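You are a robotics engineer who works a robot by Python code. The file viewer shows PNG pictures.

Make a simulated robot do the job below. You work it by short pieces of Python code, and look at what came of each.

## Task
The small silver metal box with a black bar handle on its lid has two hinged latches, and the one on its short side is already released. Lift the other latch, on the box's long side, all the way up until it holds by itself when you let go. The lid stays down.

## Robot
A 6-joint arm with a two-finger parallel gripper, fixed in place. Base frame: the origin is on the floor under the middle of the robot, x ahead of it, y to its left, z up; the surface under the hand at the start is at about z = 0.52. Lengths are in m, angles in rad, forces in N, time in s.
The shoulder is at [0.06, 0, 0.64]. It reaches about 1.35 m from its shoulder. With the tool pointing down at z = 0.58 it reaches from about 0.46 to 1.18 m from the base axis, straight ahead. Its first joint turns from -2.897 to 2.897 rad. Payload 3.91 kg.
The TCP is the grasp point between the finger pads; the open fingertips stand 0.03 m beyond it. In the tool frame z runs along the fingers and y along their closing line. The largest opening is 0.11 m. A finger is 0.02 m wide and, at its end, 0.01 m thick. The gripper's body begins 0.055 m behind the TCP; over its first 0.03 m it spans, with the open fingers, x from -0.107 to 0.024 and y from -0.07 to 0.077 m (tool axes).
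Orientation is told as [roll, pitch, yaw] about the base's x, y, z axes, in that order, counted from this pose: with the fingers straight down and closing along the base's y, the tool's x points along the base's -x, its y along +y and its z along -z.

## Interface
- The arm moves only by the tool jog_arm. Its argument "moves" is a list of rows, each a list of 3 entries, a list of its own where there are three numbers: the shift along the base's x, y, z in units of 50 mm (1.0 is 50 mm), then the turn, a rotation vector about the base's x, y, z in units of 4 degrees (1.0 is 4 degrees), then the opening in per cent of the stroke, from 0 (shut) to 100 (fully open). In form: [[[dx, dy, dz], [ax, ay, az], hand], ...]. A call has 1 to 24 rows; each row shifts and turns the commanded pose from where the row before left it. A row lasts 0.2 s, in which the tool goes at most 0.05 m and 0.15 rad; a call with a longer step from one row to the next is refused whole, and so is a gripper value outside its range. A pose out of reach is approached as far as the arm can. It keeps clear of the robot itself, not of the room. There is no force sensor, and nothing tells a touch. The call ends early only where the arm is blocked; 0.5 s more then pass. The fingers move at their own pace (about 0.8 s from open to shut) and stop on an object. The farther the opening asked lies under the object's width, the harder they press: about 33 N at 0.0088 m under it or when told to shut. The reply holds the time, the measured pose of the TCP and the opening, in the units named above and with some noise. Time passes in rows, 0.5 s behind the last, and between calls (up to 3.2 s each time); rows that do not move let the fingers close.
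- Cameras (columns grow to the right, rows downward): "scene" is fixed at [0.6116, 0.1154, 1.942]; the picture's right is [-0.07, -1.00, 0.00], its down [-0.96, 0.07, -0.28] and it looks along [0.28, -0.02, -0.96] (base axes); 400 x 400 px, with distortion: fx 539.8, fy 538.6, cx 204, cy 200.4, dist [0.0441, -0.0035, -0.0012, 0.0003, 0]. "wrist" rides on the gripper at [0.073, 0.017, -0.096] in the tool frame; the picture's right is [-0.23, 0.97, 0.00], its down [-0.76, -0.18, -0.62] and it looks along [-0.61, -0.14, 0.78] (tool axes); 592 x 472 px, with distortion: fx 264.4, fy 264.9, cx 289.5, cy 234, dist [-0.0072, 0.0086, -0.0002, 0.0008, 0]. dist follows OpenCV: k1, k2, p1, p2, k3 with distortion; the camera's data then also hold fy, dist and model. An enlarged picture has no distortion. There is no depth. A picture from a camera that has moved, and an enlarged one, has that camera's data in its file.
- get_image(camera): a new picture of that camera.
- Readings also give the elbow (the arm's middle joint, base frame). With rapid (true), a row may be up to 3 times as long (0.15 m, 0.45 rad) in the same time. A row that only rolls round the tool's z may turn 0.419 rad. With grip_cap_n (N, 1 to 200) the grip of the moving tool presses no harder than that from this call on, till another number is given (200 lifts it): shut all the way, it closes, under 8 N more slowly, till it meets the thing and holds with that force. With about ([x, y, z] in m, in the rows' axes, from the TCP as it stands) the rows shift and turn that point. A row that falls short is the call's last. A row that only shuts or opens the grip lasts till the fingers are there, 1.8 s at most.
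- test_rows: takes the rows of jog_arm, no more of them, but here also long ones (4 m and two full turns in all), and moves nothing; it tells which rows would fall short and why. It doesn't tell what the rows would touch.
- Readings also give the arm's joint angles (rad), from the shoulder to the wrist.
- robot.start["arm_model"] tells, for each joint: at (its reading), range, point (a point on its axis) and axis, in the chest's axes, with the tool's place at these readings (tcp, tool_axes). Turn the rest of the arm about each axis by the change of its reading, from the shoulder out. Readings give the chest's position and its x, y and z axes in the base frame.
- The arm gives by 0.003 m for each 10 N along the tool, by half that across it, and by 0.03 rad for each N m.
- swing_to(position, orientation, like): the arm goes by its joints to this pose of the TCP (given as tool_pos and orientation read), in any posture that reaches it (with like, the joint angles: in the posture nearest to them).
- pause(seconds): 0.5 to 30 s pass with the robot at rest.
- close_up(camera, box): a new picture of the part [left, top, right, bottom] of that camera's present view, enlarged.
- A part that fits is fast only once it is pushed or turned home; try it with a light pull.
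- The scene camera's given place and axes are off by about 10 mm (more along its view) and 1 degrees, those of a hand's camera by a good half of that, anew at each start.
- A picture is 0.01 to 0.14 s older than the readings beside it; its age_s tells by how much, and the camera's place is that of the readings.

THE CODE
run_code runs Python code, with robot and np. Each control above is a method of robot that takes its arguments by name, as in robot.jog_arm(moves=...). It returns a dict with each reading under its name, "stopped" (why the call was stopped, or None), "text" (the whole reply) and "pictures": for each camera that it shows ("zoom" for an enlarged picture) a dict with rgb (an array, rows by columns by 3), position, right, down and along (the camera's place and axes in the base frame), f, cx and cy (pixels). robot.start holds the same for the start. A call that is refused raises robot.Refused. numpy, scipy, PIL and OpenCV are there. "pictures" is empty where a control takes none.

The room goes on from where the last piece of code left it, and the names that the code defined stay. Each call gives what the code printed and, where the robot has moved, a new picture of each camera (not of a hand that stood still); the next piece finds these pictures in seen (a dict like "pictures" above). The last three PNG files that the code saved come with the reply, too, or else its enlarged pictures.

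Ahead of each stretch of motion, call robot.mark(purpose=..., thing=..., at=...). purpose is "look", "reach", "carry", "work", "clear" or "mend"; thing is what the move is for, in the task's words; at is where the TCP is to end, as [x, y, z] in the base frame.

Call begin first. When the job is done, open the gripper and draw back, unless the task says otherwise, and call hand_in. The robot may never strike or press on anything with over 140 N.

Request:
begin()

```text
The code runs in /workdir/runs/start0.
time_s: 0.0
tool_pos: [0.4693, 0.364, 1.2045]
orientation: [-0.003, 0.0, -0.001]
opening: 0.1099
joint angles: [-0.73, -0.035, 0.0, 1.358, -0.002, 1.815, 0.73]
elbow: [0.0794, 0.0159, 1.2341]
chest position: [0.0611, 0.0001, 0.6393]
chest axes: [[1.0, 0.0, -0.0023], [0.0, 1.0, -0.0012], [0.0023, 0.0012, 1.0]]
at 0 s; pictures: scene, wrist
```

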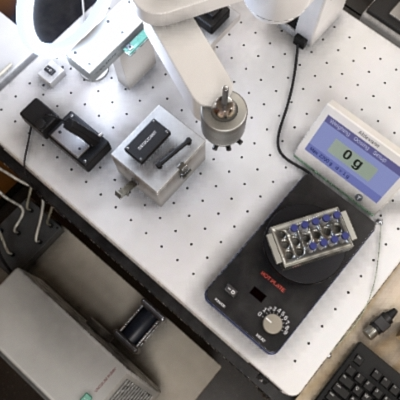

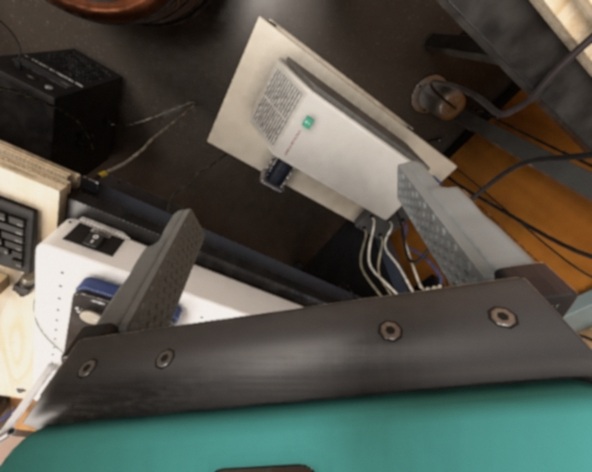

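```python
print(robot.start.keys())
for k,v in robot.start.items():
    if k!='pictures': print(k, v)
for c,p in robot.start['pictures'].items():
    print(c,{k:v for k,v in p.items() if k!='rgb'})
r=robot.close_up(camera='scene',box=[100,95,220,215])
print(r['text'])
z=r['pictures']['zoom']
print({k:v for k,v in z.items() if k!='rgb'}, z['rgb'].shape)
r2=robot.close_up(camera='scene',box=[150,135,217,202])
r3=robot.close_up(camera='scene',box=[100,150,167,217])
```

```text
dict_keys(['stopped', 'text', 'time_s', 'tool_pos', 'orientation', 'opening', 'joint angles', 'elbow', 'chest position', 'chest axes', 'pictures', 'arm_model'])
stopped None
text time_s: 0.0
tool_pos: [0.4693, 0.364, 1.2045]
orientation: [-0.003, 0.0, -0.001]
opening: 0.1099
joint angles: [-0.73, -0.035, 0.0, 1.358, -0.002, 1.815, 0.73]
elbow: [0.0794, 0.0159, 1.2341]
chest position: [0.0611, 0.0001, 0.6393]
chest axes: [[1.0, 0.0, -0.0023], [0.0, 1.0, -0.0012], [0.0023, 0.0012, 1.0]]
time_s 0.0
tool_pos [0.4693, 0.364, 1.2045]
orientation [-0.003, 0.0, -0.001]
opening 0.1099
joint angles [-0.73, -0.035, 0.0, 1.358, -0.002, 1.815, 0.73]
elbow [0.0794, 0.0159, 1.2341]
chest position [0.0611, 0.0001, 0.6393]
chest axes [[1.0, 0.0, -0.0023], [0.0, 1.0, -0.0012], [0.0023, 0.0012, 1.0]]
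arm_model {'at': [-0.73025, -0.03508, 0.0, 1.35856, -0.00209, 1.81567, 0.72972], 'range': [[-2.86234, 2.86234], [-1.46608, 2.05949], [0.0, 0.0], [0.03491, 2.56563], [-2.86234, 2.86234], [-2.00713, 2.00713], [-3.00197, 3.00197]], 'point': [[-0.0011, -0.0006, -0.1493], [-0.0015, -0.0008, 0.0007], [-0.0065, -0.0051, 0.1784], [0.0161, 0.0155, 0.5948], [0.134, 0.1211, 0.6829], [0.4025, 0.3616, 0.7749], [0.4029, 0.3617, 0.7049]], 'axis': [[0.0023, 0.0012, -1.0], [-0.6671, 0.745, -0.0006], [0.0, 0.0, 0.0], [-0.6671, 0.745, -0.0006], [0.7218, 0.6465, 0.2472], [-0.6667, 0.7453, -0.0026], [0.0054, 0.0013, -1.0]], 'slides': [False, False, False, False, False, False, False], 'tcp': [0.4036, 0.3619, 0.5699], 'tool_axes': [[-1.0, 0.0, -0.0054], [0.0, 1.0, 0.0013], [0.0054, 0.0013, -1.0]]}
scene {'position': array([0.6116, 0.1154, 1.942 ]), 'right': array([-0.0684, -0.9977,  0.    ]), 'down': array([-0.9574,  0.0656, -0.2811]), 'along': array([ 0.2805, -0.0192, -0.9597]), 'f': 539.8, 'cx': 204.0, 'cy': 200.4, 'fy': 538.6, 'dist': array([ 0.0441, -0.0035, -0.0012,  0.0003,  0.    ]), 'model': 'radial', 'age_s': 0.109}
wrist {'position': array([0.3971, 0.3819, 1.3001]), 'right': array([ 2.266e-01,  9.739e-01, -3.000e-04]), 'down': array([ 0.761 , -0.1768,  0.6241]), 'along': array([ 0.6078, -0.1417, -0.7813]), 'f': 264.4, 'cx': 289.5, 'cy': 234.0, 'fy': 264.9, 'dist': array([-0.0072,  0.0086, -0.0002,  0.0008,  0.    ]), 'model': 'radial', 'age_s': 0.119}
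3.33 times; it has an f, cx and cy of its own
{'position': array([0.6116, 0.1154, 1.942 ]), 'right': array([-0.0684, -0.9977,  0.    ]), 'down': array([-0.9574,  0.0656, -0.2811]), 'along': array([ 0.2805, -0.0192, -0.9597]), 'f': 1798.7, 'cx': 346.4, 'cy': 351.0, 'age_s': 0.109} (400, 400, 3)
at 0 s; pictures: 002_zoom.png, 003_zoom.png, 004_zoom.png
```

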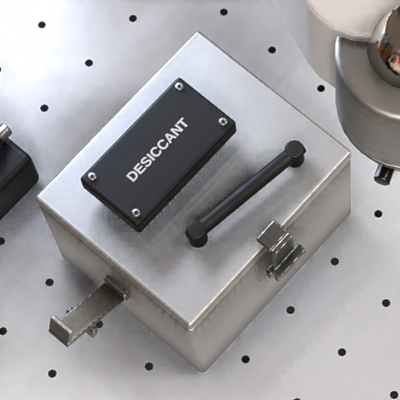

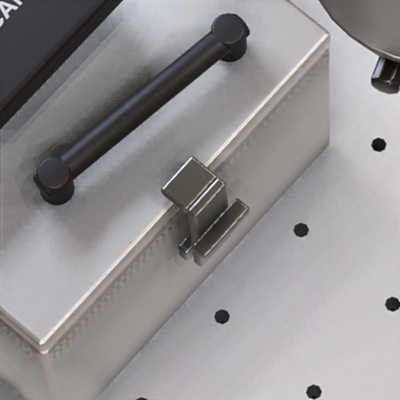

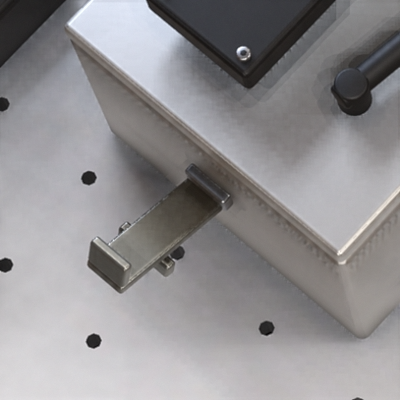

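```python
from PIL import Image
import cv2
def save(p,name,s=1):
    im=Image.fromarray(p['rgb'] if isinstance(p,dict) else p)
    if s!=1: im=im.resize((int(im.width*s),int(im.height*s)),Image.LANCZOS)
    im.save(name)
S0=robot.start['pictures']['scene']; W0=robot.start['pictures']['wrist']
save(S0,'s0.png',2.5)
a=robot.close_up(camera='scene',box=[130,0,330,200])['pictures']['zoom']; save(a,'a.png',2)
b=robot.close_up(camera='wrist',box=[0,150,240,390])['pictures']['zoom']; save(b,'b.png',1.6)
print(b['rgb'].shape)
```

```text
(476, 592, 3)
at 0 s; pictures: s0.png, a.png, b.png
```

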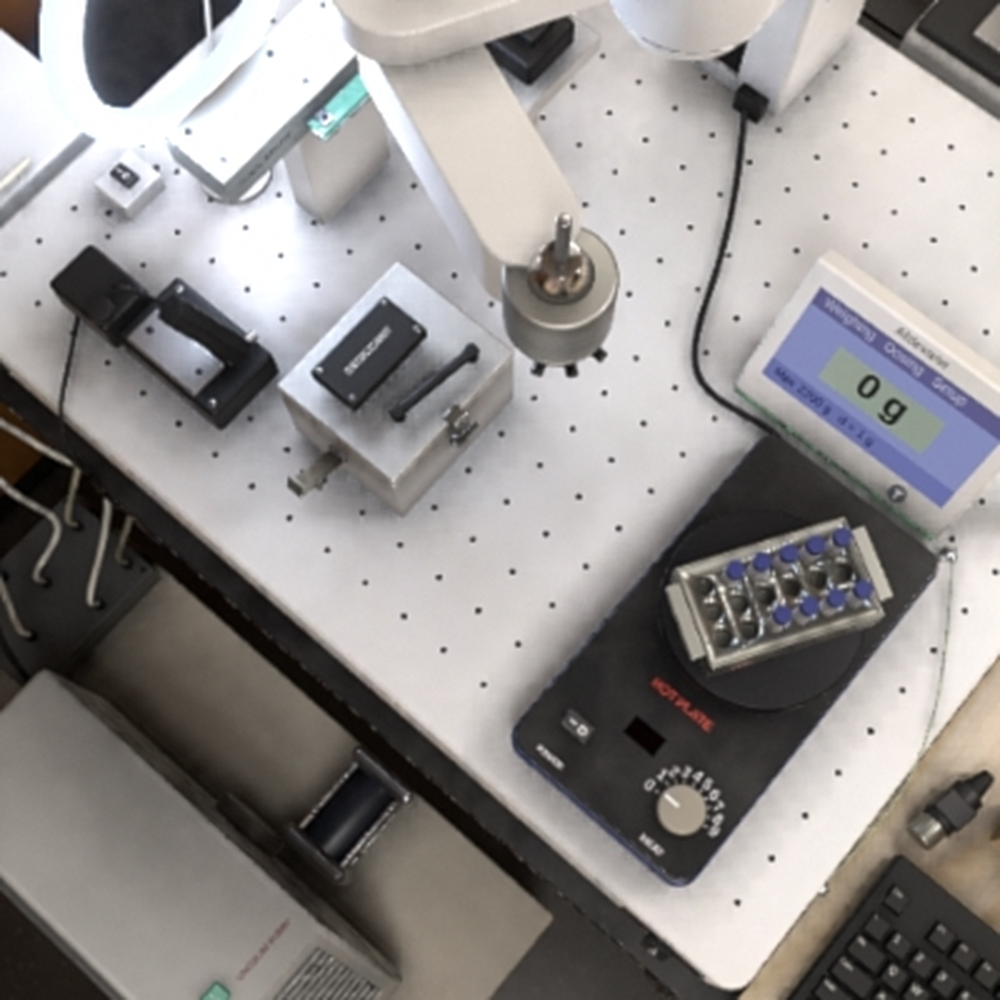

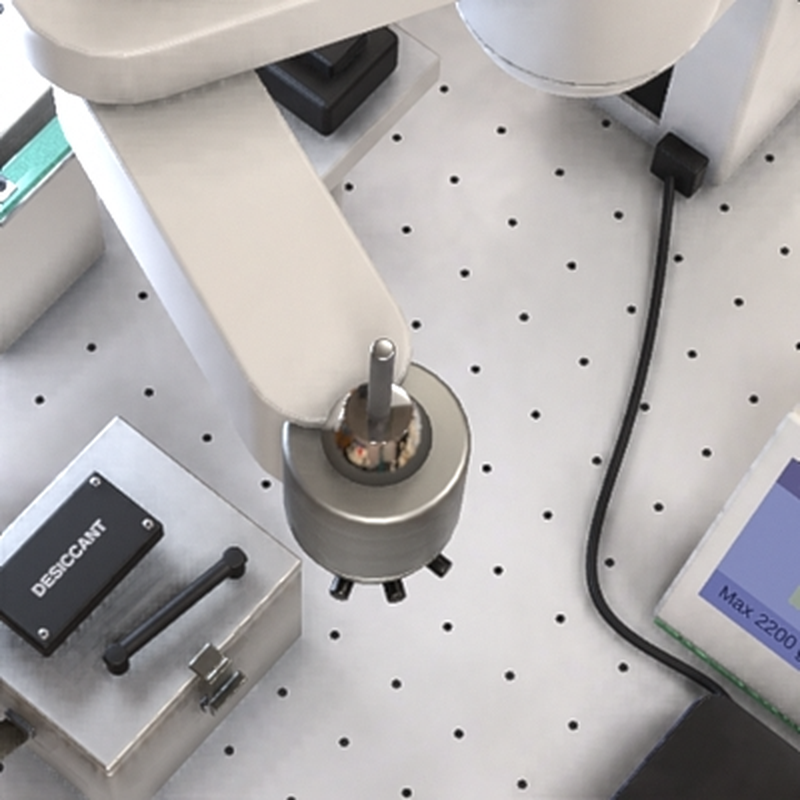

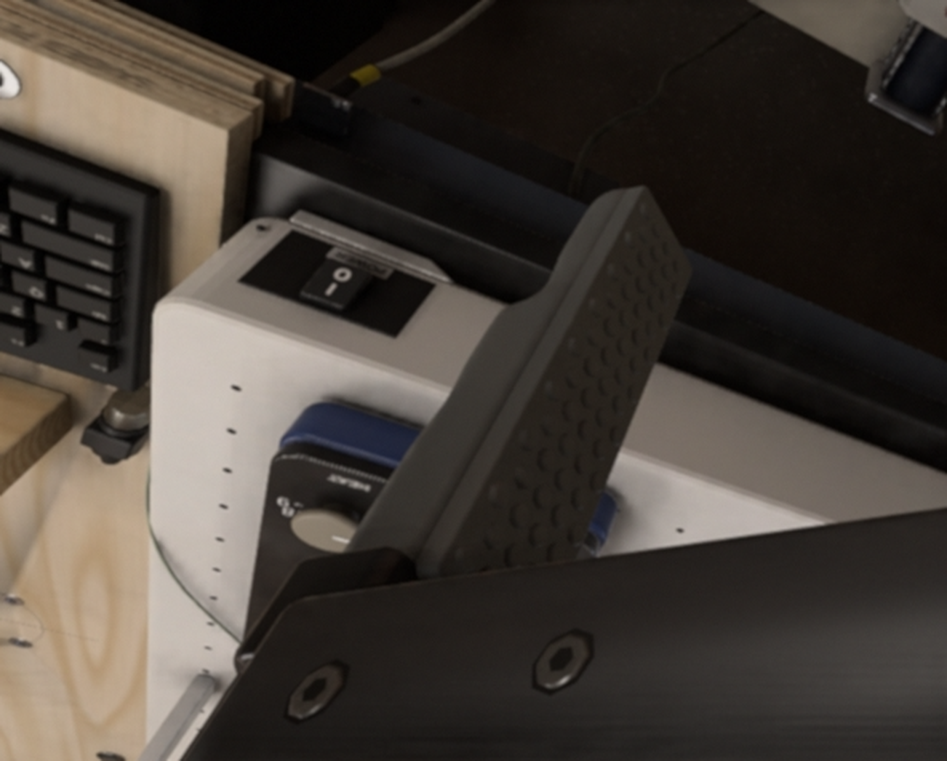

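```python
def ray(p,u,v):
    f=p['f']; fy=p.get('fy',f)
    if 'dist' in p and p['dist'] is not None:
        K=np.array([[f,0,p['cx']],[0,fy,p['cy']],[0,0,1]])
        x,y=cv2.undistortPoints(np.array([[[u,v]]],float),K,np.array(p['dist']))[0,0]
    else:
        x=(u-p['cx'])/f; y=(v-p['cy'])/fy
    d=x*np.array(p['right'])+y*np.array(p['down'])+np.array(p['along'])
    return np.array(p['position']),d/np.linalg.norm(d)
def tri(rays):
    A=np.zeros((3,3));b=np.zeros(3)
    for o,d in rays:
        M=np.eye(3)-np.outer(d,d);A+=M;b+=M@o
    X=np.linalg.solve(A,b)
    return X,[float(np.linalg.norm(np.cross(X-o,d))) for o,d in rays]
def onz(p,u,v,z):
    o,d=ray(p,u,v);return o+d*(z-o[2])/d[2]
def proj(p,X):
    X=np.array(X,float)-p['position']
    x=X@p['right']/(X@p['along']);y=X@p['down']/(X@p['along'])
    if 'dist' in p and p['dist'] is not None:
        k1,k2,p1,p2,k3=p['dist'];r2=x*x+y*y;g=1+k1*r2+k2*r2*r2
        x,y=x*g+2*p1*x*y+p2*(r2+2*x*x),y*g+p1*(r2+2*y*y)+2*p2*x*y
    return np.array([p['cx']+p['f']*x,p['cy']+p.get('fy',p['f'])*y])
np.set_printoptions(precision=4,suppress=True)
sh=[(738,902),(772,858),(806,815),(838,772),(484,685),(680,810)]
wh=[(236,388),(231,431),(227,470),(223,506),(680,530),(325,530)]
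for s,w in zip(sh,wh):
    print(tri([ray(S0,s[0]/2.5-.3,s[1]/2.5-.3),ray(b,w[0]/1.6,w[1]/1.6)]))
```

```text
(array([ 0.6038, -0.0291,  1.0209]), [0.005799433866365804, 0.005799433866365686])
(array([ 0.6298, -0.0545,  1.0214]), [0.00574583879350284, 0.005745838793502548])
(array([ 0.6558, -0.0802,  1.0214]), [0.005913911837127447, 0.005913911837127229])
(array([ 0.6819, -0.1052,  1.0218]), [0.005572632741909944, 0.005572632741910027])
(array([0.7558, 0.1301, 1.0237]), [0.007576500819263187, 0.007576500819262989])
(array([0.6611, 0.0083, 1.0682]), [0.005041654835541234, 0.005041654835541173])
at 0 s; pictures: none, as the robot has not moved
```

```python
Z1=z; Z2=r2['pictures']['zoom']; Z3=r3['pictures']['zoom']
save(Z1,'z1.png',2.5); save(Z2,'z2.png',2.5); save(Z3,'z3.png',2.5)
zt=1.021
bot={'near':(202,371),'right':(351,213),'left':(62,255)}
top={'near':(191,326),'right':(351,151),'left':(38,197),'far':(197,32)}
for k in bot:
    B=onz(Z1,*bot[k],zt)
    X,e=tri([ray(Z1,*top[k]),(B,np.array([0,0,1.]))])
    print(k,B,X,e)
```

```text
near [0.875  0.1743 1.021 ] [0.8751 0.1739 1.1015] [0.0004265491412483173, 0.0004265491412483821]
right [0.9589 0.0891 1.021 ] [0.9589 0.0892 1.1082] [0.00010624675782973022, 0.00010624675782969236]
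left [0.9454 0.2471 1.021 ] [0.9456 0.2465 1.1063] [0.000556280281449084, 0.0005562802814491197]
at 0 s; pictures: z1.png, z2.png, z3.png
```

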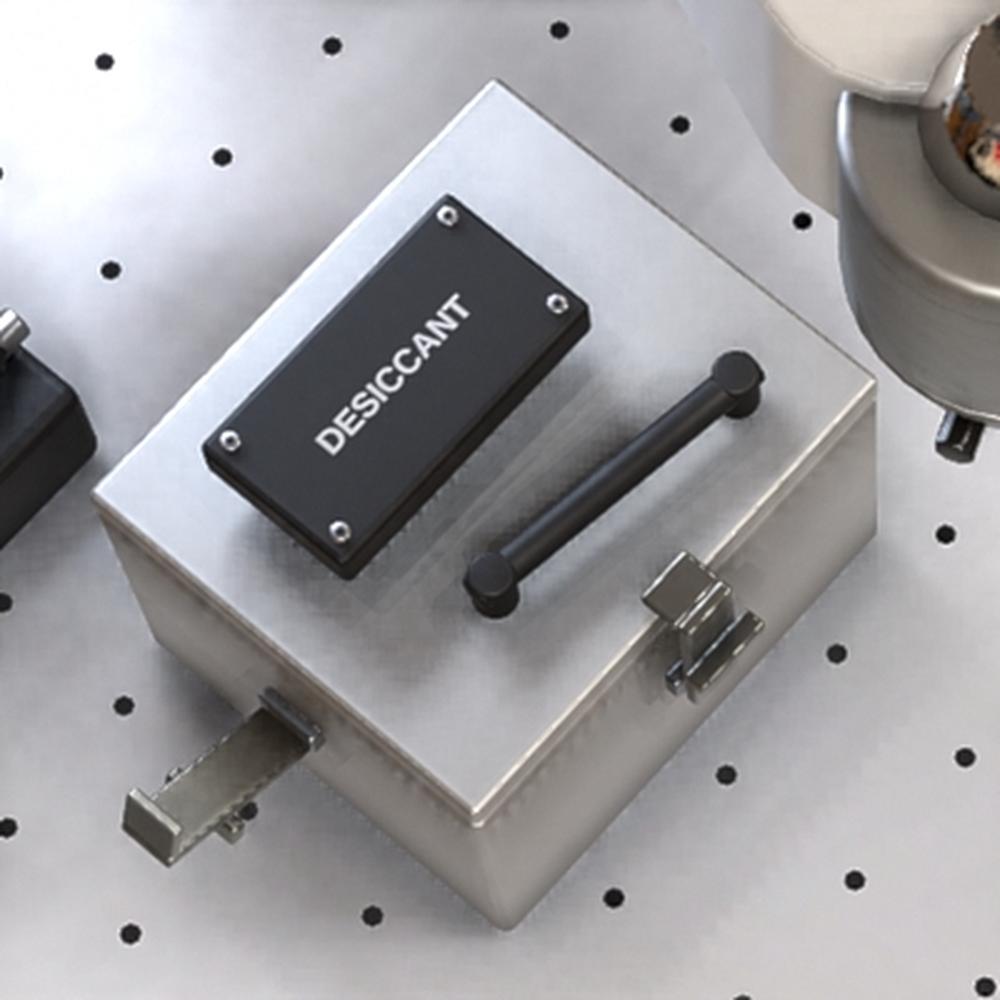

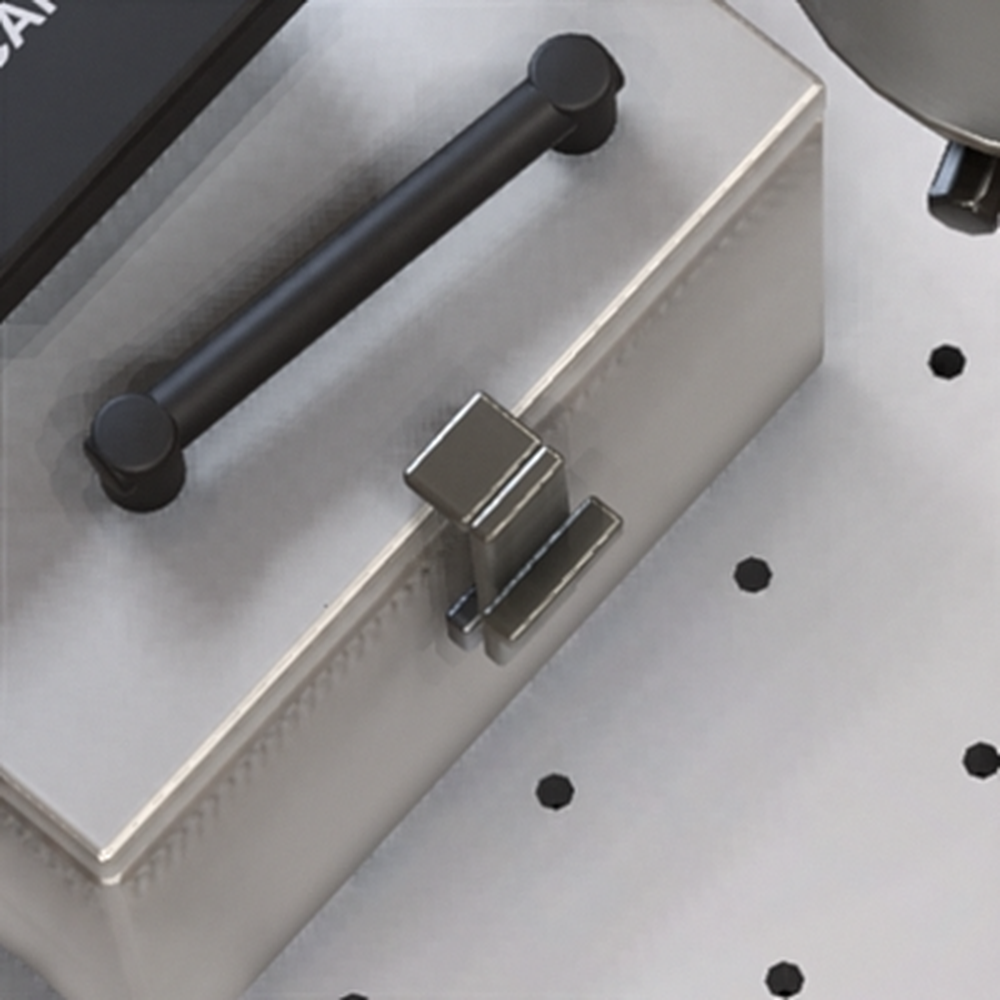

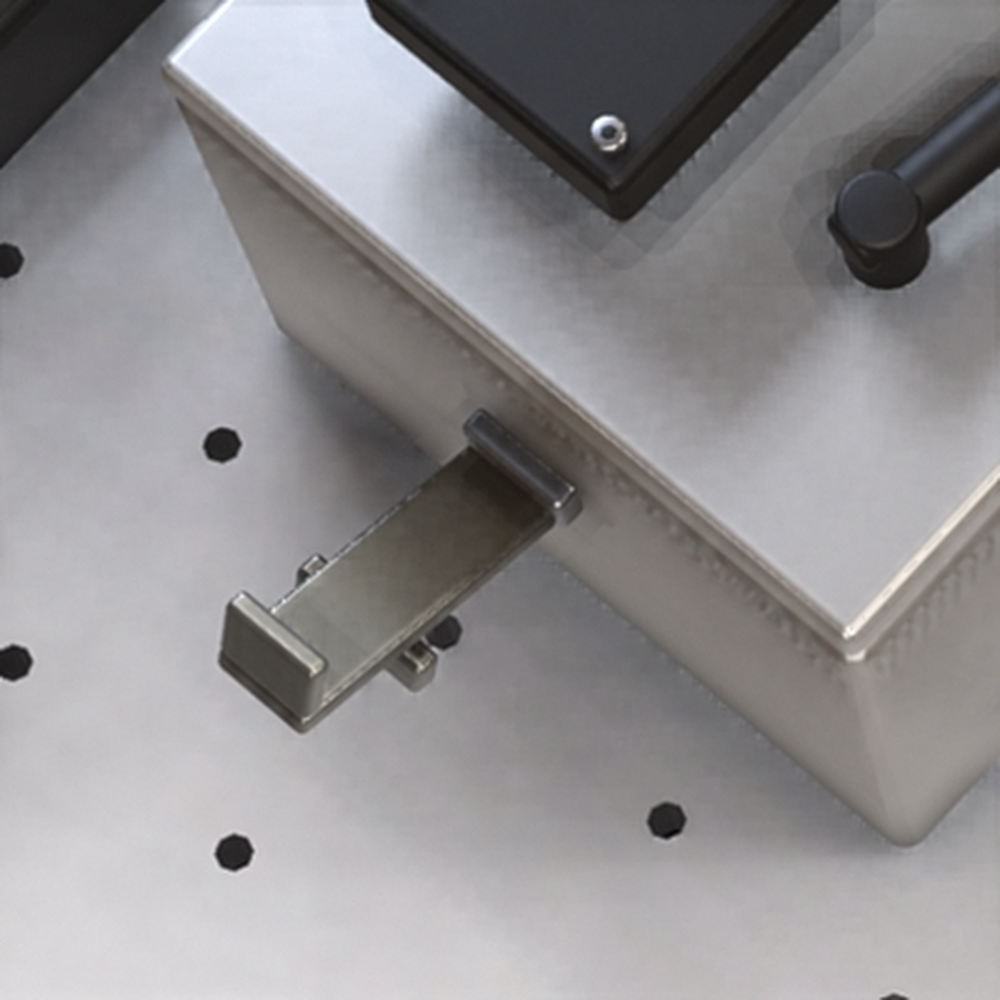

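```python
zl=1.107
C={k:onz(Z1,*v,zl) for k,v in dict(near=(476/2.5,813/2.5),right=(876/2.5,379/2.5),left=(93/2.5,494/2.5),far=(495/2.5,79/2.5)).items()}
for k in C: print(k,C[k])
U=(C['right']-C['near']+C['far']-C['left']);U/=np.linalg.norm(U)
V=(C['left']-C['near']+C['far']-C['right']);V/=np.linalg.norm(V)
print(U,V,U@V,np.linalg.norm(C['right']-C['near']),np.linalg.norm(C['left']-C['near']))
N=-np.cross([0,0,1],U)
print(N)
def onplane(p,u,v,P,n):
    o,d=ray(p,u,v);return o+d*((P-o)@n)/(d@n)
def bf(X): 
    X=X-C['near'];return np.array([X@U,X@N,X[2]])*1000
# closed latch
for name,uv in dict(hook_in_L=(405,475),hook_in_R=(481,392),hook_out_L=(468,527),hook_out_R=(543,445),pl_L=(487,541),pl_R=(563,457)).items():
    print(name,[bf(onz(Z2,uv[0]/2.5,uv[1]/2.5,zl+h)) for h in (0.004,0.008)])
Lc=np.linalg.norm(C['right']-C['near'])/2
for name,uv,off in [('hook_in_L',(405,475),-.008),('hook_in_R',(481,392),.008),('pl_L',(487,541),-.008),('pl_R',(563,457),.008),('bar_outL',(510,642),-.012),('bar_outR',(622,520),.012),('bar_inL',(484,617),-.012),('bar_inR',(594,496),.012),('bar_outLbot',(503,665),-.012),('kn_L',(463,630),-.010),('kn_Lb',(463,648),-.010)]:
    print(name,bf(onplane(Z2,uv[0]/2.5,uv[1]/2.5,C['near']+U*(Lc+off),U)))
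Wc=np.linalg.norm(C['left']-C['near'])/2
print('released')
for name,uv,off in [('kn_R',(577,490),-.010),('kn_L',(483,410),.010),('kn_R2',(560,512),-.010),('kn_L2',(466,428),.010),('pl_rootR',(552,520),-.008),('pl_rootL',(470,447),.008),('tipR',(303,730),-.008),('tipL',(220,660),.008),('hookR',(315,675),-.008),('hookL',(231,603),.008),('barR',(420,672),-.012),('barL',(303,570),.012)]:
    print(name,bf(onplane(Z3,uv[0]/2.5,uv[1]/2.5,C['near']-N*(Wc+off),N)))
```

```text
near [0.8739 0.1734 1.107 ]
right [0.9592 0.0896 1.107 ]
left [0.9453 0.2463 1.107 ]
far [1.0303 0.1626 1.107 ]
[ 0.7129 -0.7012  0.    ] [0.6986 0.7155 0.    ] -0.0036906282117607574 0.11957117230545952 0.10204654253133304
[-0.7012 -0.7129  0.    ]
hook_in_L [array([53.407 , -3.7025,  4.    ]), array([52.4457, -2.6004,  8.    ])]
hook_in_R [array([66.1225, -3.765 ,  4.    ]), array([65.1001, -2.6625,  8.    ])]
hook_out_L [array([53.3639,  5.5326,  4.    ]), array([52.4029,  6.5903,  8.    ])]
hook_out_R [array([65.8954,  5.4922,  4.    ]), array([64.874 ,  6.5501,  8.    ])]
pl_L [array([53.4976,  8.1823,  4.    ]), array([52.5359,  9.2273,  8.    ])]
pl_R [array([66.2701,  8.0801,  4.    ]), array([65.2469,  9.1255,  8.    ])]
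hook_in_L [51.7856 -1.8435 10.7469]
hook_in_R [67.7856 -5.558  -2.5059]
pl_L [51.7856 10.0425 11.1206]
pl_R [67.7856  6.5317 -1.9245]
bar_outL [47.7856 16.2406 -2.1393]
bar_outR [ 71.7856  11.093  -22.8786]
bar_inL [47.7856 12.5126 -0.7566]
bar_inR [ 71.7856   6.9106 -22.4443]
bar_outLbot [ 47.7856  14.6949 -13.0789]
kn_L [ 49.7856   6.591  -20.9754]
kn_Lb [ 49.7856   6.2082 -28.0294]
released
kn_R [ -3.2881 -41.0233 -22.6048]
kn_L [ -0.3598 -61.0233 -39.5775]
kn_R2 [ -6.2795 -41.0233 -23.6006]
kn_L2 [ -3.2308 -61.0233 -39.5746]
pl_rootR [ -6.5396 -43.0233 -29.9108]
pl_rootL [ -4.6647 -59.0233 -39.2947]
tipR [-44.6414 -43.0233 -15.8289]
tipL [-43.4486 -59.0233 -26.4417]
hookR [-40.4558 -43.0233  -5.3956]
hookL [-39.1448 -59.0233 -15.513 ]
barR [-30.7833 -39.0233 -19.8715]
barL [-28.0978 -63.0233 -38.029 ]
at 0 s; pictures: none, as the robot has not moved
```

```python
from scipy.optimize import least_squares
def sym(p,a,b,P,ax,s=2.5):
    # two points mirrored about plane through P with normal ax
    def res(q):
        c=q[:3];w=q[3]
        return np.r_[proj(p,c-ax*w/2)-np.array(a)/s,proj(p,c+ax*w/2)-np.array(b)/s,1e4*((c-P)@ax)]
    r=least_squares(res,np.r_[P,0.01]);return bf(r.x[:3]),round(r.x[3]*1000,1),np.round(r.fun[:4],1)
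P=C['near']+U*Lc
for n,a_,b_ in [('hook_in',(405,475),(481,392)),('hook_out',(468,527),(543,445)),('pl',(487,541),(563,457)),('bar_out',(510,642),(622,520)),('bar_in',(484,617),(594,496))]:
    print(n,sym(Z2,a_,b_,P,U))
P2=C['near']-N*Wc
for n,a_,b_ in [('kn',(577,490),(483,410)),('kn2',(560,512),(466,428)),('root',(552,520),(470,447)),('tip',(303,730),(220,660)),('hook',(315,675),(231,603)),('hook2',(328,661),(244,591)),('bar',(420,672),(303,570))]:
    print(n,sym(Z3,a_,b_,P2,-N))
c1=robot.close_up(camera='scene',box=[190,80,270,160])['pictures']['zoom']; save(c1,'c1.png',2)
c2=robot.close_up(camera='scene',box=[168,154,201,187])['pictures']['zoom']; save(c2,'c2.png',2)
print(robot.start['arm_model'])
```

```text
hook_in (array([59.7856, -3.7184,  3.9056]), np.float64(12.7), array([-0.1, -0.1,  0.1,  0.1]))
hook_out (array([59.7856,  5.384 ,  3.3578]), np.float64(12.5), array([-0.1, -0. ,  0.1,  0. ]))
pl (array([59.7856,  8.2726,  4.3823]), np.float64(12.8), array([-0.1, -0.1,  0.1,  0.1]))
bar_out (array([ 59.7856,  13.5853, -13.0046]), np.float64(19.0), array([ 0.,  0., -0., -0.]))
bar_in (array([ 59.7856,   9.6248, -12.1109]), np.float64(18.7), array([-0.1, -0.1,  0.1,  0.1]))
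kn (array([ -1.77  , -51.0233, -31.4635]), np.float64(14.6), array([ 0.1, -0.1, -0.1,  0.1]))
kn2 (array([ -4.706 , -51.0233, -31.9533]), np.float64(14.9), array([ 0.5, -0.6, -0.5,  0.6]))
root (array([ -5.5693, -51.0233, -34.8643]), np.float64(13.0), array([ 0.4, -0.5, -0.4,  0.5]))
tip (array([-44.0233, -51.0233, -21.4084]), np.float64(12.6), array([-0.1,  0.1,  0.1, -0.1]))
hook (array([-39.7776, -51.0233, -10.7182]), np.float64(12.7), array([ 0. , -0.1, -0. ,  0.1]))
hook2 (array([-37.7277, -51.0233, -10.906 ]), np.float64(12.6), array([-0.1,  0.2,  0.1, -0.2]))
bar (array([-29.3912, -51.0233, -29.4029]), np.float64(18.2), array([ 0.3, -0.3, -0.3,  0.3]))
{'at': [-0.73025, -0.03508, 0.0, 1.35856, -0.00209, 1.81567, 0.72972], 'range': [[-2.86234, 2.86234], [-1.46608, 2.05949], [0.0, 0.0], [0.03491, 2.56563], [-2.86234, 2.86234], [-2.00713, 2.00713], [-3.00197, 3.00197]], 'point': [[-0.0011, -0.0006, -0.1493], [-0.0015, -0.0008, 0.0007], [-0.0065, -0.0051, 0.1784], [0.0161, 0.0155, 0.5948], [0.134, 0.1211, 0.6829], [0.4025, 0.3616, 0.7749], [0.4029, 0.3617, 0.7049]], 'axis': [[0.0023, 0.0012, -1.0], [-0.6671, 0.745, -0.0006], [0.0, 0.0, 0.0], [-0.6671, 0.745, -0.0006], [0.7218, 0.6465, 0.2472], [-0.6667, 0.7453, -0.0026], [0.0054, 0.0013, -1.0]], 'slides': [False, False, False, False, False, False, False], 'tcp': [0.4036, 0.3619, 0.5699], 'tool_axes': [[-1.0, 0.0, -0.0054], [0.0, 1.0, 0.0013], [0.0054, 0.0013, -1.0]]}
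at 0 s; pictures: c1.png, c2.png
```

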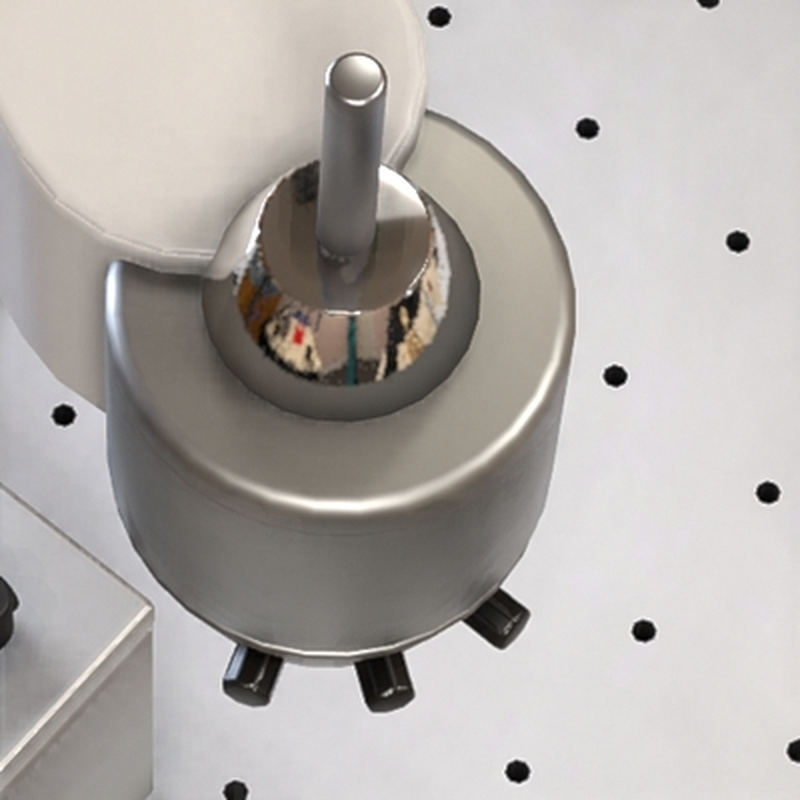

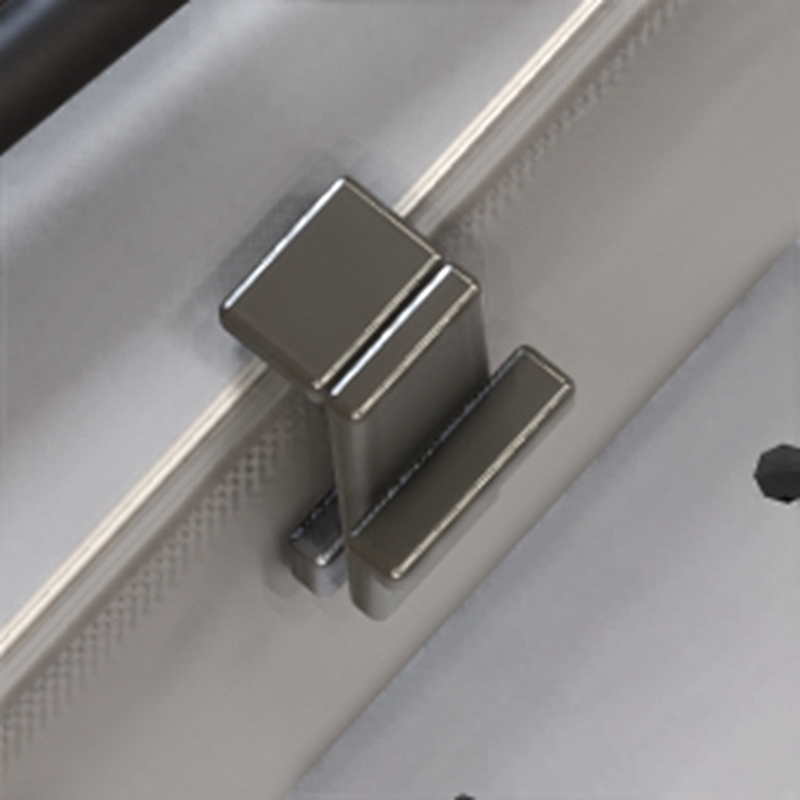

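```python
from scipy.spatial.transform import Rotation as Rot
R0=np.diag([-1.,1,-1])
def Rof(rpy): return Rot.from_euler('xyz',rpy).as_matrix()@R0
def rpyof(R): return Rot.from_matrix(R@R0).as_euler('xyz')
def rows_from(poses,p0,Ra):
    rows=[];p=np.array(p0,float);R=Ra
    for (q,Rq,h) in poses:
        rv=Rot.from_matrix(Rq@R.T).as_rotvec()
        rows.append([[float(x) for x in (q-p)/0.05],[float(x) for x in rv/np.radians(4)],float(h)])
        p=np.array(q);R=Rq
    return rows
def ease(n):
    t=np.arange(1,n+1)/n
    return 0.35*t+0.65*(0.5-0.5*np.cos(np.pi*t))
def line(p0,Ra,p1,Rb,h0,h1,n):
    rv=Rot.from_matrix(Rb@Ra.T).as_rotvec()
    return [(p0+(p1-p0)*s,Rot.from_rotvec(rv*s).as_matrix()@Ra,h0+(h1-h0)*s) for s in ease(n)]
cur_p=np.array(robot.start['tool_pos']);cur_R=Rof(robot.start['orientation'])
yaw=np.arctan2(-N[1],-N[0]);print(np.degrees(yaw))
Lat=C['near']+U*Lc+N*0.010+np.array([0,0,-0.012]);print(Lat)
p1=Lat+N*0.19+np.array([0,0,0.17]);R1=Rof([0,-np.radians(45),yaw])
poses=line(cur_p,cur_R,p1,R1,100,100,15)
rows=rows_from(poses,cur_p,cur_R)
print(p1,max(np.linalg.norm(r[0]) for r in rows))
print(robot.test_rows(moves=rows)['text'])
for n,uv,zz in [('hot L near',(207,295),1.06),('hot L far',(310,175),1.06),('rack',(268,230),1.11),('rack',(283,268),1.11),('rack',(345,208),1.11),('scale',(297,152),1.06),('scale',(330,102),1.12)]:
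    X=onz(S0,*uv,zz);print(n,X,bf(X))
for zz in (1.15,1.2,1.25,1.3,1.35,1.4):
    X=onz(c1,342/2,290/2,zz);print(zz,X,bf(X),np.linalg.norm(onz(c1,576/2,300/2,zz)-onz(c1,108/2,300/2,zz)))
```

```text
45.47344556764537
[0.9095 0.1244 1.095 ]
[ 0.7762 -0.0111  1.265 ] 0.8916659513750644
every row is in reach
hot L near [0.7096 0.1038 1.06  ] [-68.3496 164.7977 -47.    ]
hot L far [ 0.9024 -0.0876  1.06  ] [203.3737 166.0054 -47.    ]
rack [0.7991 0.0012 1.11  ] [ 67.4503 175.1456   3.    ]
rack [ 0.7374 -0.0157  1.11  ] [ 35.3359 230.4926   3.    ]
rack [ 0.8267 -0.1247  1.11  ] [175.3914 245.5709   3.    ]
scale [ 0.9462 -0.0702  1.06  ] [222.408  122.9009 -47.    ]
scale [ 1.0084 -0.1225  1.12  ] [303.4502 116.586   13.    ]
1.15 [0.9936 0.0567 1.15  ] [167.2107  -0.7748  43.    ] 0.07516533362910671
1.2 [0.9695 0.0604 1.2   ] [147.4184  13.4954  93.    ] 0.07042004741514796
1.25 [0.9454 0.0641 1.25  ] [127.6261  27.7655 143.    ] 0.06567476120118917
1.3 [0.9213 0.0678 1.3   ] [107.8339  42.0357 193.    ] 0.060929474987230434
1.35 [0.8971 0.0715 1.35  ] [ 88.0416  56.3058 243.    ] 0.05618418877327166
1.4 [0.873  0.0752 1.4   ] [ 68.2494  70.576  293.    ] 0.05143890255931293
at 0 s; pictures: scene, wrist
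```

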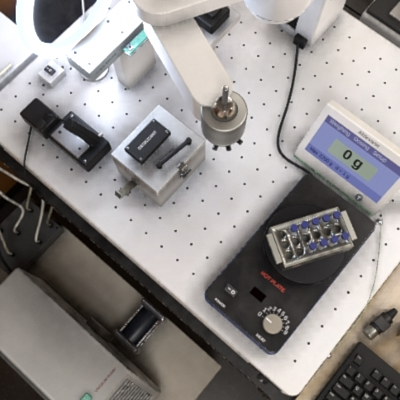

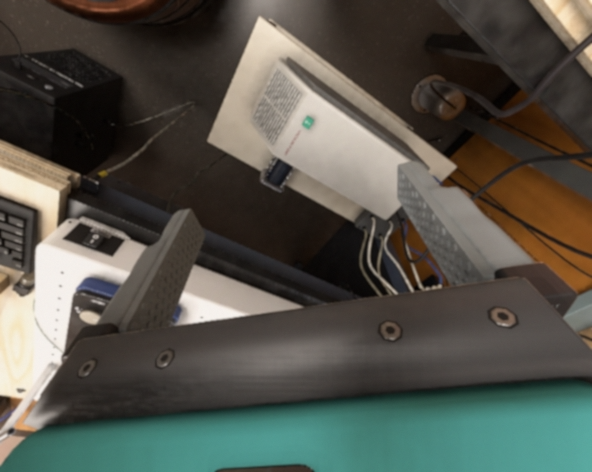

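```python
robot.mark(purpose='reach',thing="latch on the box's long side",at=[float(x) for x in p1])
m1=robot.jog_arm(moves=rows);print(m1['text'])
cur_p=p1.copy();cur_R=R1.copy()
```

```text
time_s: 4.5
tool_pos: [0.7749, -0.0094, 1.2671]
orientation: [0.004, -0.786, 0.793]
opening: 0.1099
joint angles: [0.185, 0.098, 0.0, 1.206, 0.646, 1.377, -0.958]
elbow: [0.1622, -0.0236, 1.2233]
joints allow a turn about the tool's z of: [3.84, -1.92]
chest position: [0.0624, 0.0008, 0.6392]
chest axes: [[1.0, 0.0, -0.0034], [0.0, 1.0, 0.0004], [0.0034, -0.0004, 1.0]]
at 5 s; pictures: scene, wrist
```

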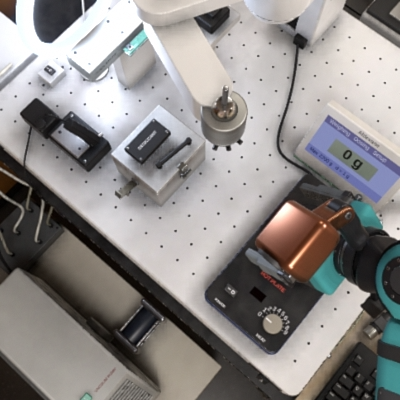

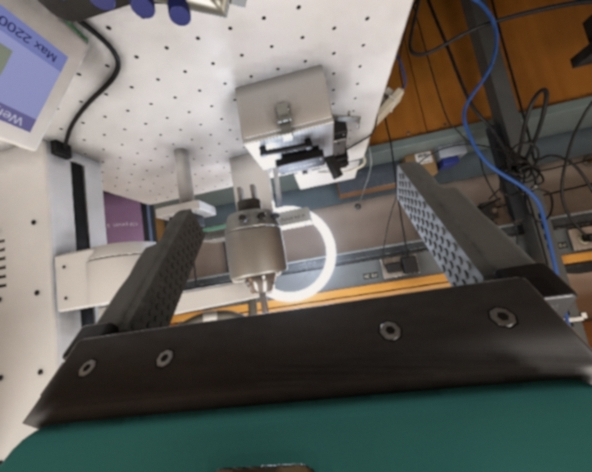

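```python
W1=seen['wrist'];S1=seen['scene']
print({k:v for k,v in W1.items() if k!='rgb'})
w1a=robot.close_up(camera='wrist',box=[228,62,368,174])['pictures']['zoom']; save(w1a,'w1a.png',2)
w1b=robot.close_up(camera='wrist',box=[160,160,360,320])['pictures']['zoom']; save(w1b,'w1b.png',2)
s1a=robot.close_up(camera='scene',box=[230,150,400,320])['pictures']['zoom']; save(s1a,'s1a.png',2)
```

```text
{'position': array([ 0.6795, -0.0835,  1.2828]), 'right': array([-0.5833,  0.7954,  0.1647]), 'down': array([ 0.1965, -0.0586,  0.9788]), 'along': array([ 0.7881,  0.6032, -0.1221]), 'f': 264.4, 'cx': 289.5, 'cy': 234.0, 'fy': 264.9, 'dist': array([-0.0072,  0.0086, -0.0002,  0.0008,  0.    ]), 'model': 'radial', 'age_s': 0.103}
at 5 s; pictures: w1a.png, w1b.png, s1a.png
```

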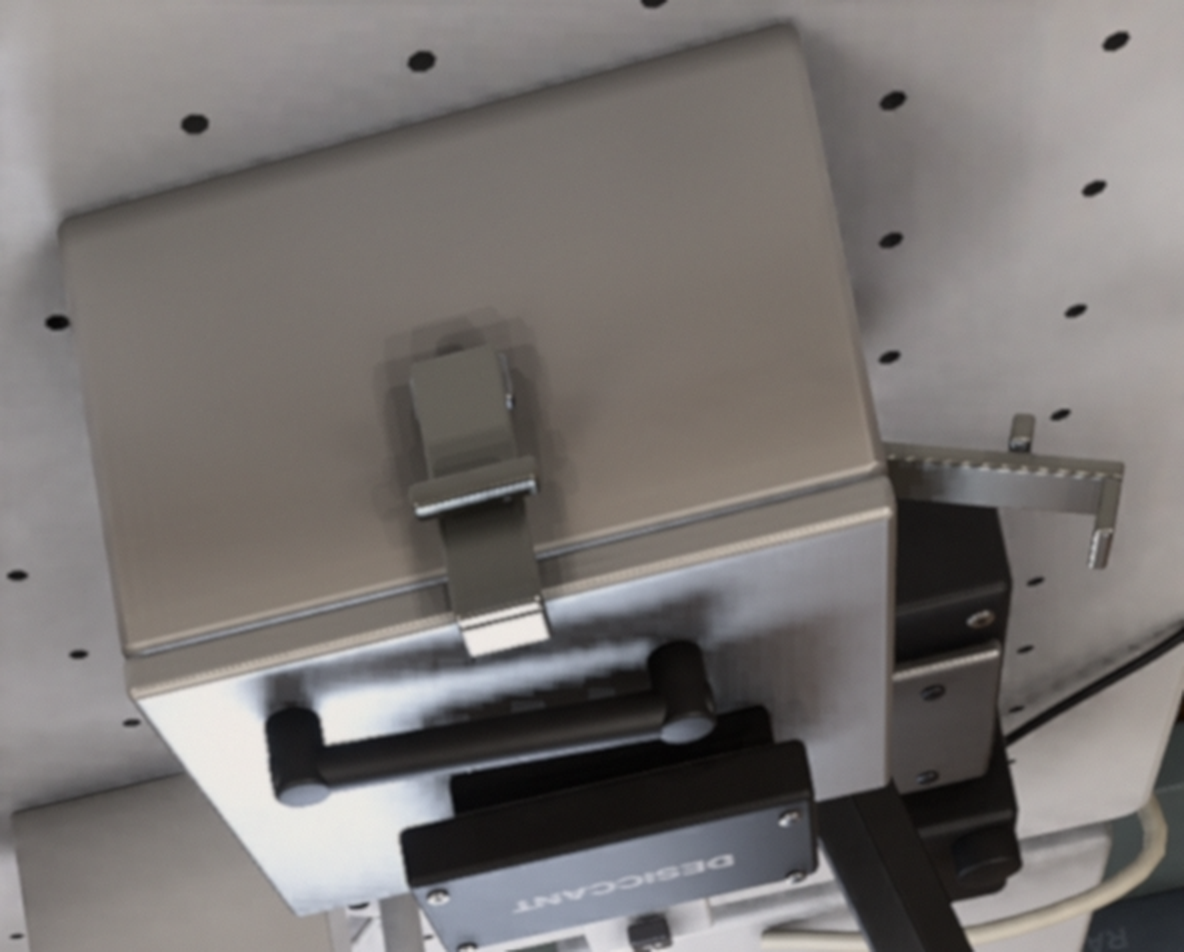

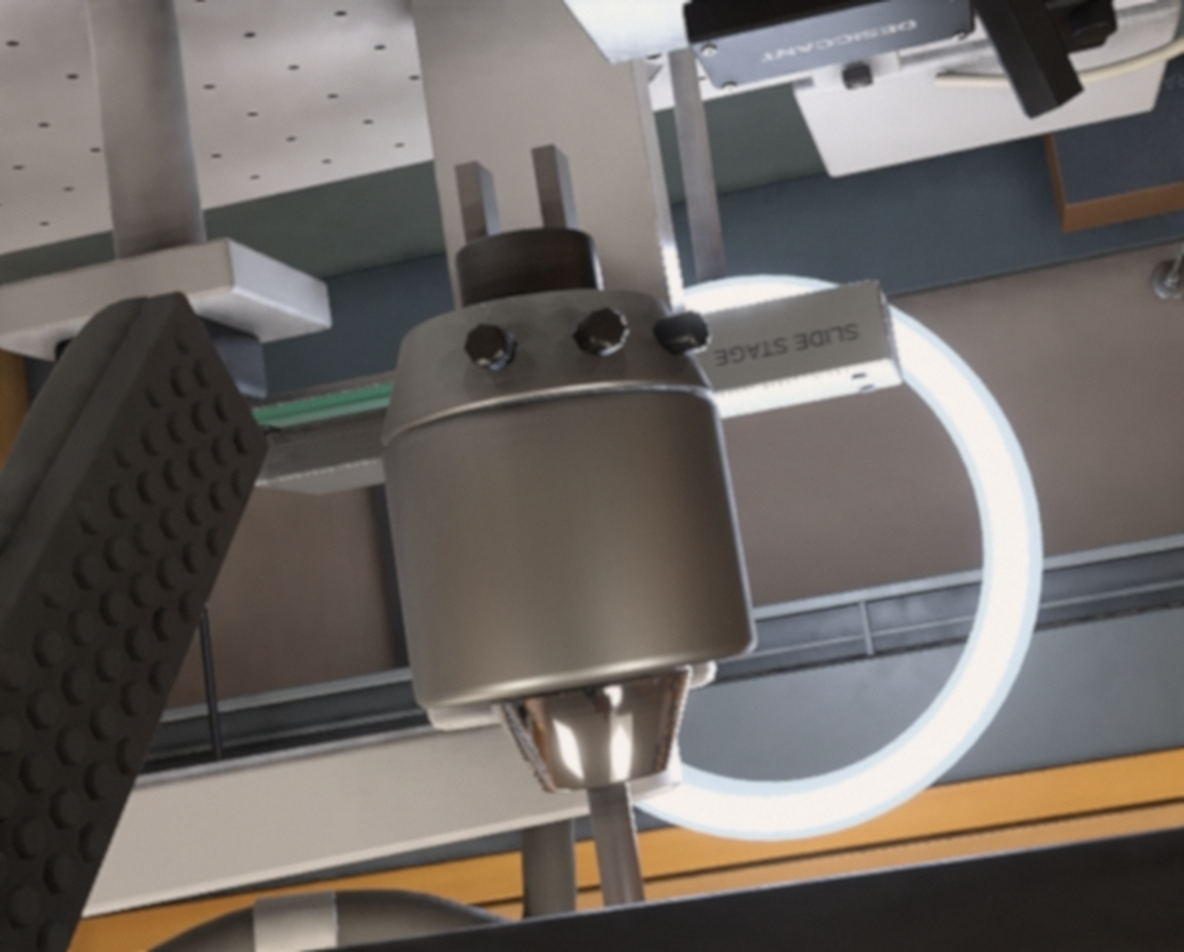

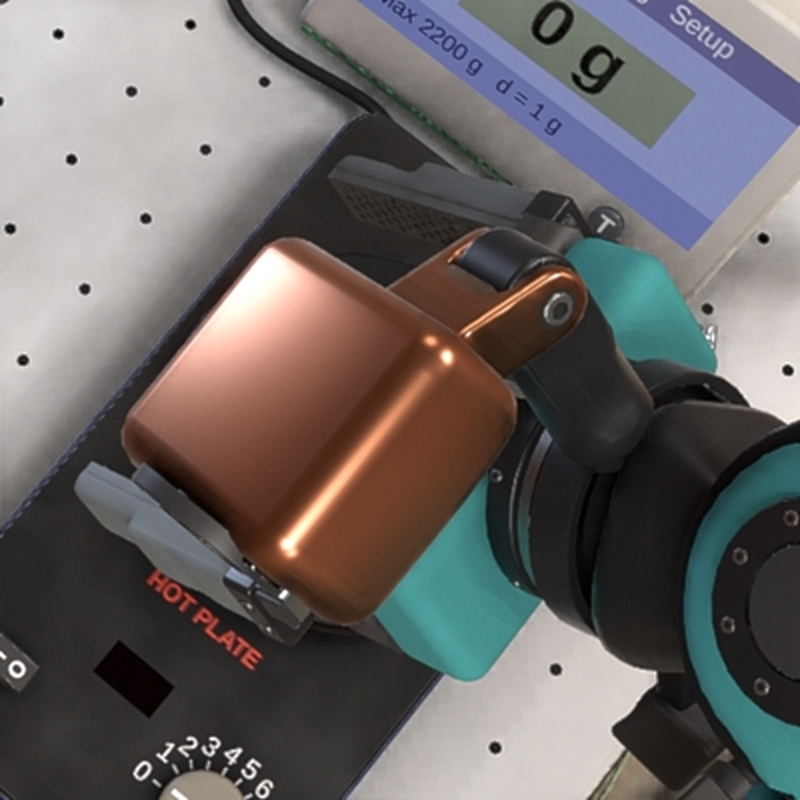

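```python
def T(*obs): 
    X,e=tri([ray(p,u/s,v/s) for p,u,v,s in obs]);return X,bf(X),np.round(np.array(e)*1000,1)
print('peg1',*T((c1,248,686,2),(w1b,686,333,2)))
print('peg2',*T((c1,388,694,2),(w1b,601,331,2)))
print('peg3',*T((c1,511,632,2),(w1b,488,346,2)))
print('cone top',*T((c1,347,240,2),(w1b,610,784,2)))
print('near top',*T((Z1,476,813,2.5),(w1a,892,514,2)))
print('right top',*T((Z1,876,379,2.5),(w1a,135,696,2)))
print('far top',*T((Z1,495,79,2.5),(w1a,298,915,2)))
print('near bot',*T((Z1,506,930,2.5),(w1a,795,22,2)))
print('right bot',*T((Z1,878,532,2.5),(w1a,60,222,2)))
print('hook inL',*T((Z2,405,475,2.5),(w1a,550,639,2)))
print('hook inR',*T((Z2,481,392,2.5),(w1a,470,657,2)))
print('bar outL',*T((Z2,510,642,2.5),(w1a,536,482,2)))
print('bar outR',*T((Z2,622,520,2.5),(w1a,415,508,2)))
print('rel tip',*T((Z3,303,730,2.5),(w1a,1124,464,2)))
print('rel hook',*T((Z3,315,675,2.5),(w1a,1111,533,2)))
for n,uv in dict(fingerA=(470,163),fingerB=(549,147)).items():
    for nn in (0.03,0.04):
        X=onplane(w1b,uv[0]/2,uv[1]/2,C['near']+N*nn,N);print(n,bf(X))
print('screws',*T((Z1,339,531,2.5),(w1a,789,819,2)),*T((Z1,557,303,2.5),(w1a,437,897,2)))
print('handle',*T((Z2,135,432,2.5),(w1a,686,730,2)),*T((Z2,570,70,2.5),(w1a,303,794,2)))
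```

```text
peg1 [0.8995 0.0768 1.2267] [ 86.0025  50.8458 119.6879] [4.8 4.8]
peg2 [0.8965 0.0572 1.2269] [ 97.6002  66.989  119.9333] [4.5 4.5]
peg3 [0.9039 0.0393 1.2275] [115.4947  74.5582 120.4974] [4. 4.]
cone top [0.9289 0.0636 1.3034] [116.2443  39.6414 196.3762] [3.7 3.7]
near top [0.8763 0.1704 1.114 ] [3.8725 0.4691 7.0021] [5.2 5.2]
right top [0.9587 0.0864 1.1158] [121.4957   2.4853   8.8081] [4.5 4.5]
far top [1.03   0.1585 1.1153] [121.801  -98.8415   8.2662] [5.1 5.1]
near bot [0.8761 0.1709 1.0327] [  3.369    0.2048 -74.3357] [5.5 5.5]
right bot [0.957  0.0857 1.0368] [120.7669   4.2585 -70.1621] [5.2 5.2]
hook inL [0.9158 0.135  1.1196] [56.7918 -2.0437 12.5955] [5.3 5.3]
hook inR [0.9246 0.1262 1.1196] [69.3253 -1.9244 12.5823] [5.2 5.2]
bar outL [0.9013 0.125  1.1044] [53.5321 15.2917 -2.6408] [5.5 5.5]
bar outR [0.9142 0.1119 1.1042] [71.9137 15.589  -2.8346] [5.1 5.1]
rel tip [0.8772 0.2332 1.091 ] [-39.545 -45.03  -16.028] [5.3 5.3]
rel hook [0.88   0.23   1.1024] [-35.2973 -44.7021  -4.6127] [5.5 5.5]
fingerA [131.9141  30.      74.5886]
fingerA [128.7934  40.      78.0853]
fingerB [115.5513  30.      74.8203]
fingerB [112.9959  40.      78.309 ]
screws [0.9274 0.192  1.1364] [ 25.1395 -50.7452  29.4485] [5.4 5.4] [0.9706 0.1476 1.1371] [ 87.0853 -49.4806  30.1308] [5.1 5.1]
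handle [0.9196 0.1637 1.1282] [ 39.4027 -25.1852  21.237 ] [5.3 5.3] [0.9574 0.114  1.1286] [101.2243 -16.2836  21.5836] [5. 5.]
at 5 s; pictures: none, as the robot has not moved
```

```python
tp=np.array(m1['tool_pos']);tR=Rof(m1['orientation'])
def toolpt(q,p=tp,R=tR): return p+R@np.array(q)
for q in [(-.01,-.055,.03),(.01,-.055,.03),(-.01,-.065,.03),(-.01,.055,.03),(-.01,.065,.03),(.01,.055,.03)]:
    print(q,proj(s1a,toolpt(q))*2, proj(W1,toolpt(q)))
for n,uv in dict(h1=(280,240),h2=(125,430),h3=(290,555),h4=(445,355),h5=(515,410),h6=(350,620),br1=(400,285),ear1=(480,230),piv=(557,307),ear2=(585,295),arm=(640,400),teal=(650,255),teal2=(715,350),teal3=(470,680)).items():
    out=[]
    for x in (-.107,-.09,-.07,-.05,-.024):
        X=onplane(s1a,uv[0]/2,uv[1]/2,toolpt((x,0,0)),tR[:,0]);out.append(np.round(tR.T@(X-tp)*1000))
    print(n,*out)
s1b=robot.close_up(camera='scene',box=[290,175,390,275])['pictures']['zoom']; save(s1b,'s1b.png',2.5)
w1c=robot.close_up(camera='wrist',box=[350,140,550,300])['pictures']['zoom']; save(w1c,'w1c.png',2)
w1d=robot.close_up(camera='wrist',box=[60,0,260,160])['pictures']['zoom']; save(w1d,'w1d.png',2)
```

```text
(-0.01, -0.055, 0.03) [326.2349 137.5243] [205.5118 230.2252]
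(0.01, -0.055, 0.03) [356.4919 183.0835] [190.4127 202.5295]
(-0.01, -0.065, 0.03) [347.5147 112.4359] [190.2676 233.2012]
(-0.01, 0.055, 0.03) [ 83.5015 423.7025] [393.5878 193.5596]
(-0.01, 0.065, 0.03) [ 60.6163 450.6837] [412.7313 189.8309]
(0.01, 0.055, 0.03) [118.5068 466.3748] [394.0522 159.1675]
h1 [-107.   29.  -94.] [-90.  21. -74.] [-70.  11. -51.] [-50.   1. -29.] [-24. -12.   1.]
h2 [-107.   85.  -95.] [-90.  79. -76.] [-70.  72. -53.] [-50.  65. -30.] [-24.  56.  -1.]
h3 [-107.   93. -155.] [ -90.   87. -139.] [ -70.   81. -119.] [ -50.   75. -100.] [-24.  66. -75.]
h4 [-107.   41. -153.] [ -90.   33. -137.] [ -70.   24. -118.] [-50.  14. -98.] [-24.   2. -73.]
h5 [-107.   46. -177.] [ -90.   39. -161.] [ -70.   30. -143.] [ -50.   21. -125.] [ -24.    9. -102.]
h6 [-107.   99. -177.] [ -90.   94. -162.] [ -70.   88. -144.] [ -50.   81. -126.] [ -24.   74. -102.]
br1 [-107.   30. -131.] [ -90.   21. -114.] [-70.  11. -93.] [-50.   1. -72.] [-24. -12. -46.]
ear1 [-107.   12. -139.] [ -90.    2. -122.] [ -70.   -9. -102.] [-50. -20. -81.] [-24. -34. -55.]
piv [-107.   23. -168.] [ -90.   14. -153.] [ -70.    3. -134.] [ -50.   -7. -116.] [-24. -21. -92.]
ear2 [-107.   18. -172.] [ -90.    9. -157.] [ -70.   -2. -138.] [ -50.  -12. -120.] [-24. -26. -96.]
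arm [-107.   35. -199.] [ -90.   27. -184.] [ -70.   17. -168.] [ -50.    8. -151.] [ -24.   -5. -129.]
teal [-107.    5. -179.] [ -90.   -5. -164.] [ -70.  -16. -146.] [ -50.  -27. -128.] [ -24.  -42. -104.]
teal2 [-107.   20. -205.] [ -90.   11. -191.] [ -70.    1. -175.] [ -50.  -10. -158.] [ -24.  -24. -137.]
teal3 [-107.   98. -207.] [ -90.   93. -194.] [ -70.   87. -177.] [ -50.   81. -161.] [ -24.   73. -140.]
at 5 s; pictures: s1b.png, w1c.png, w1d.png
```

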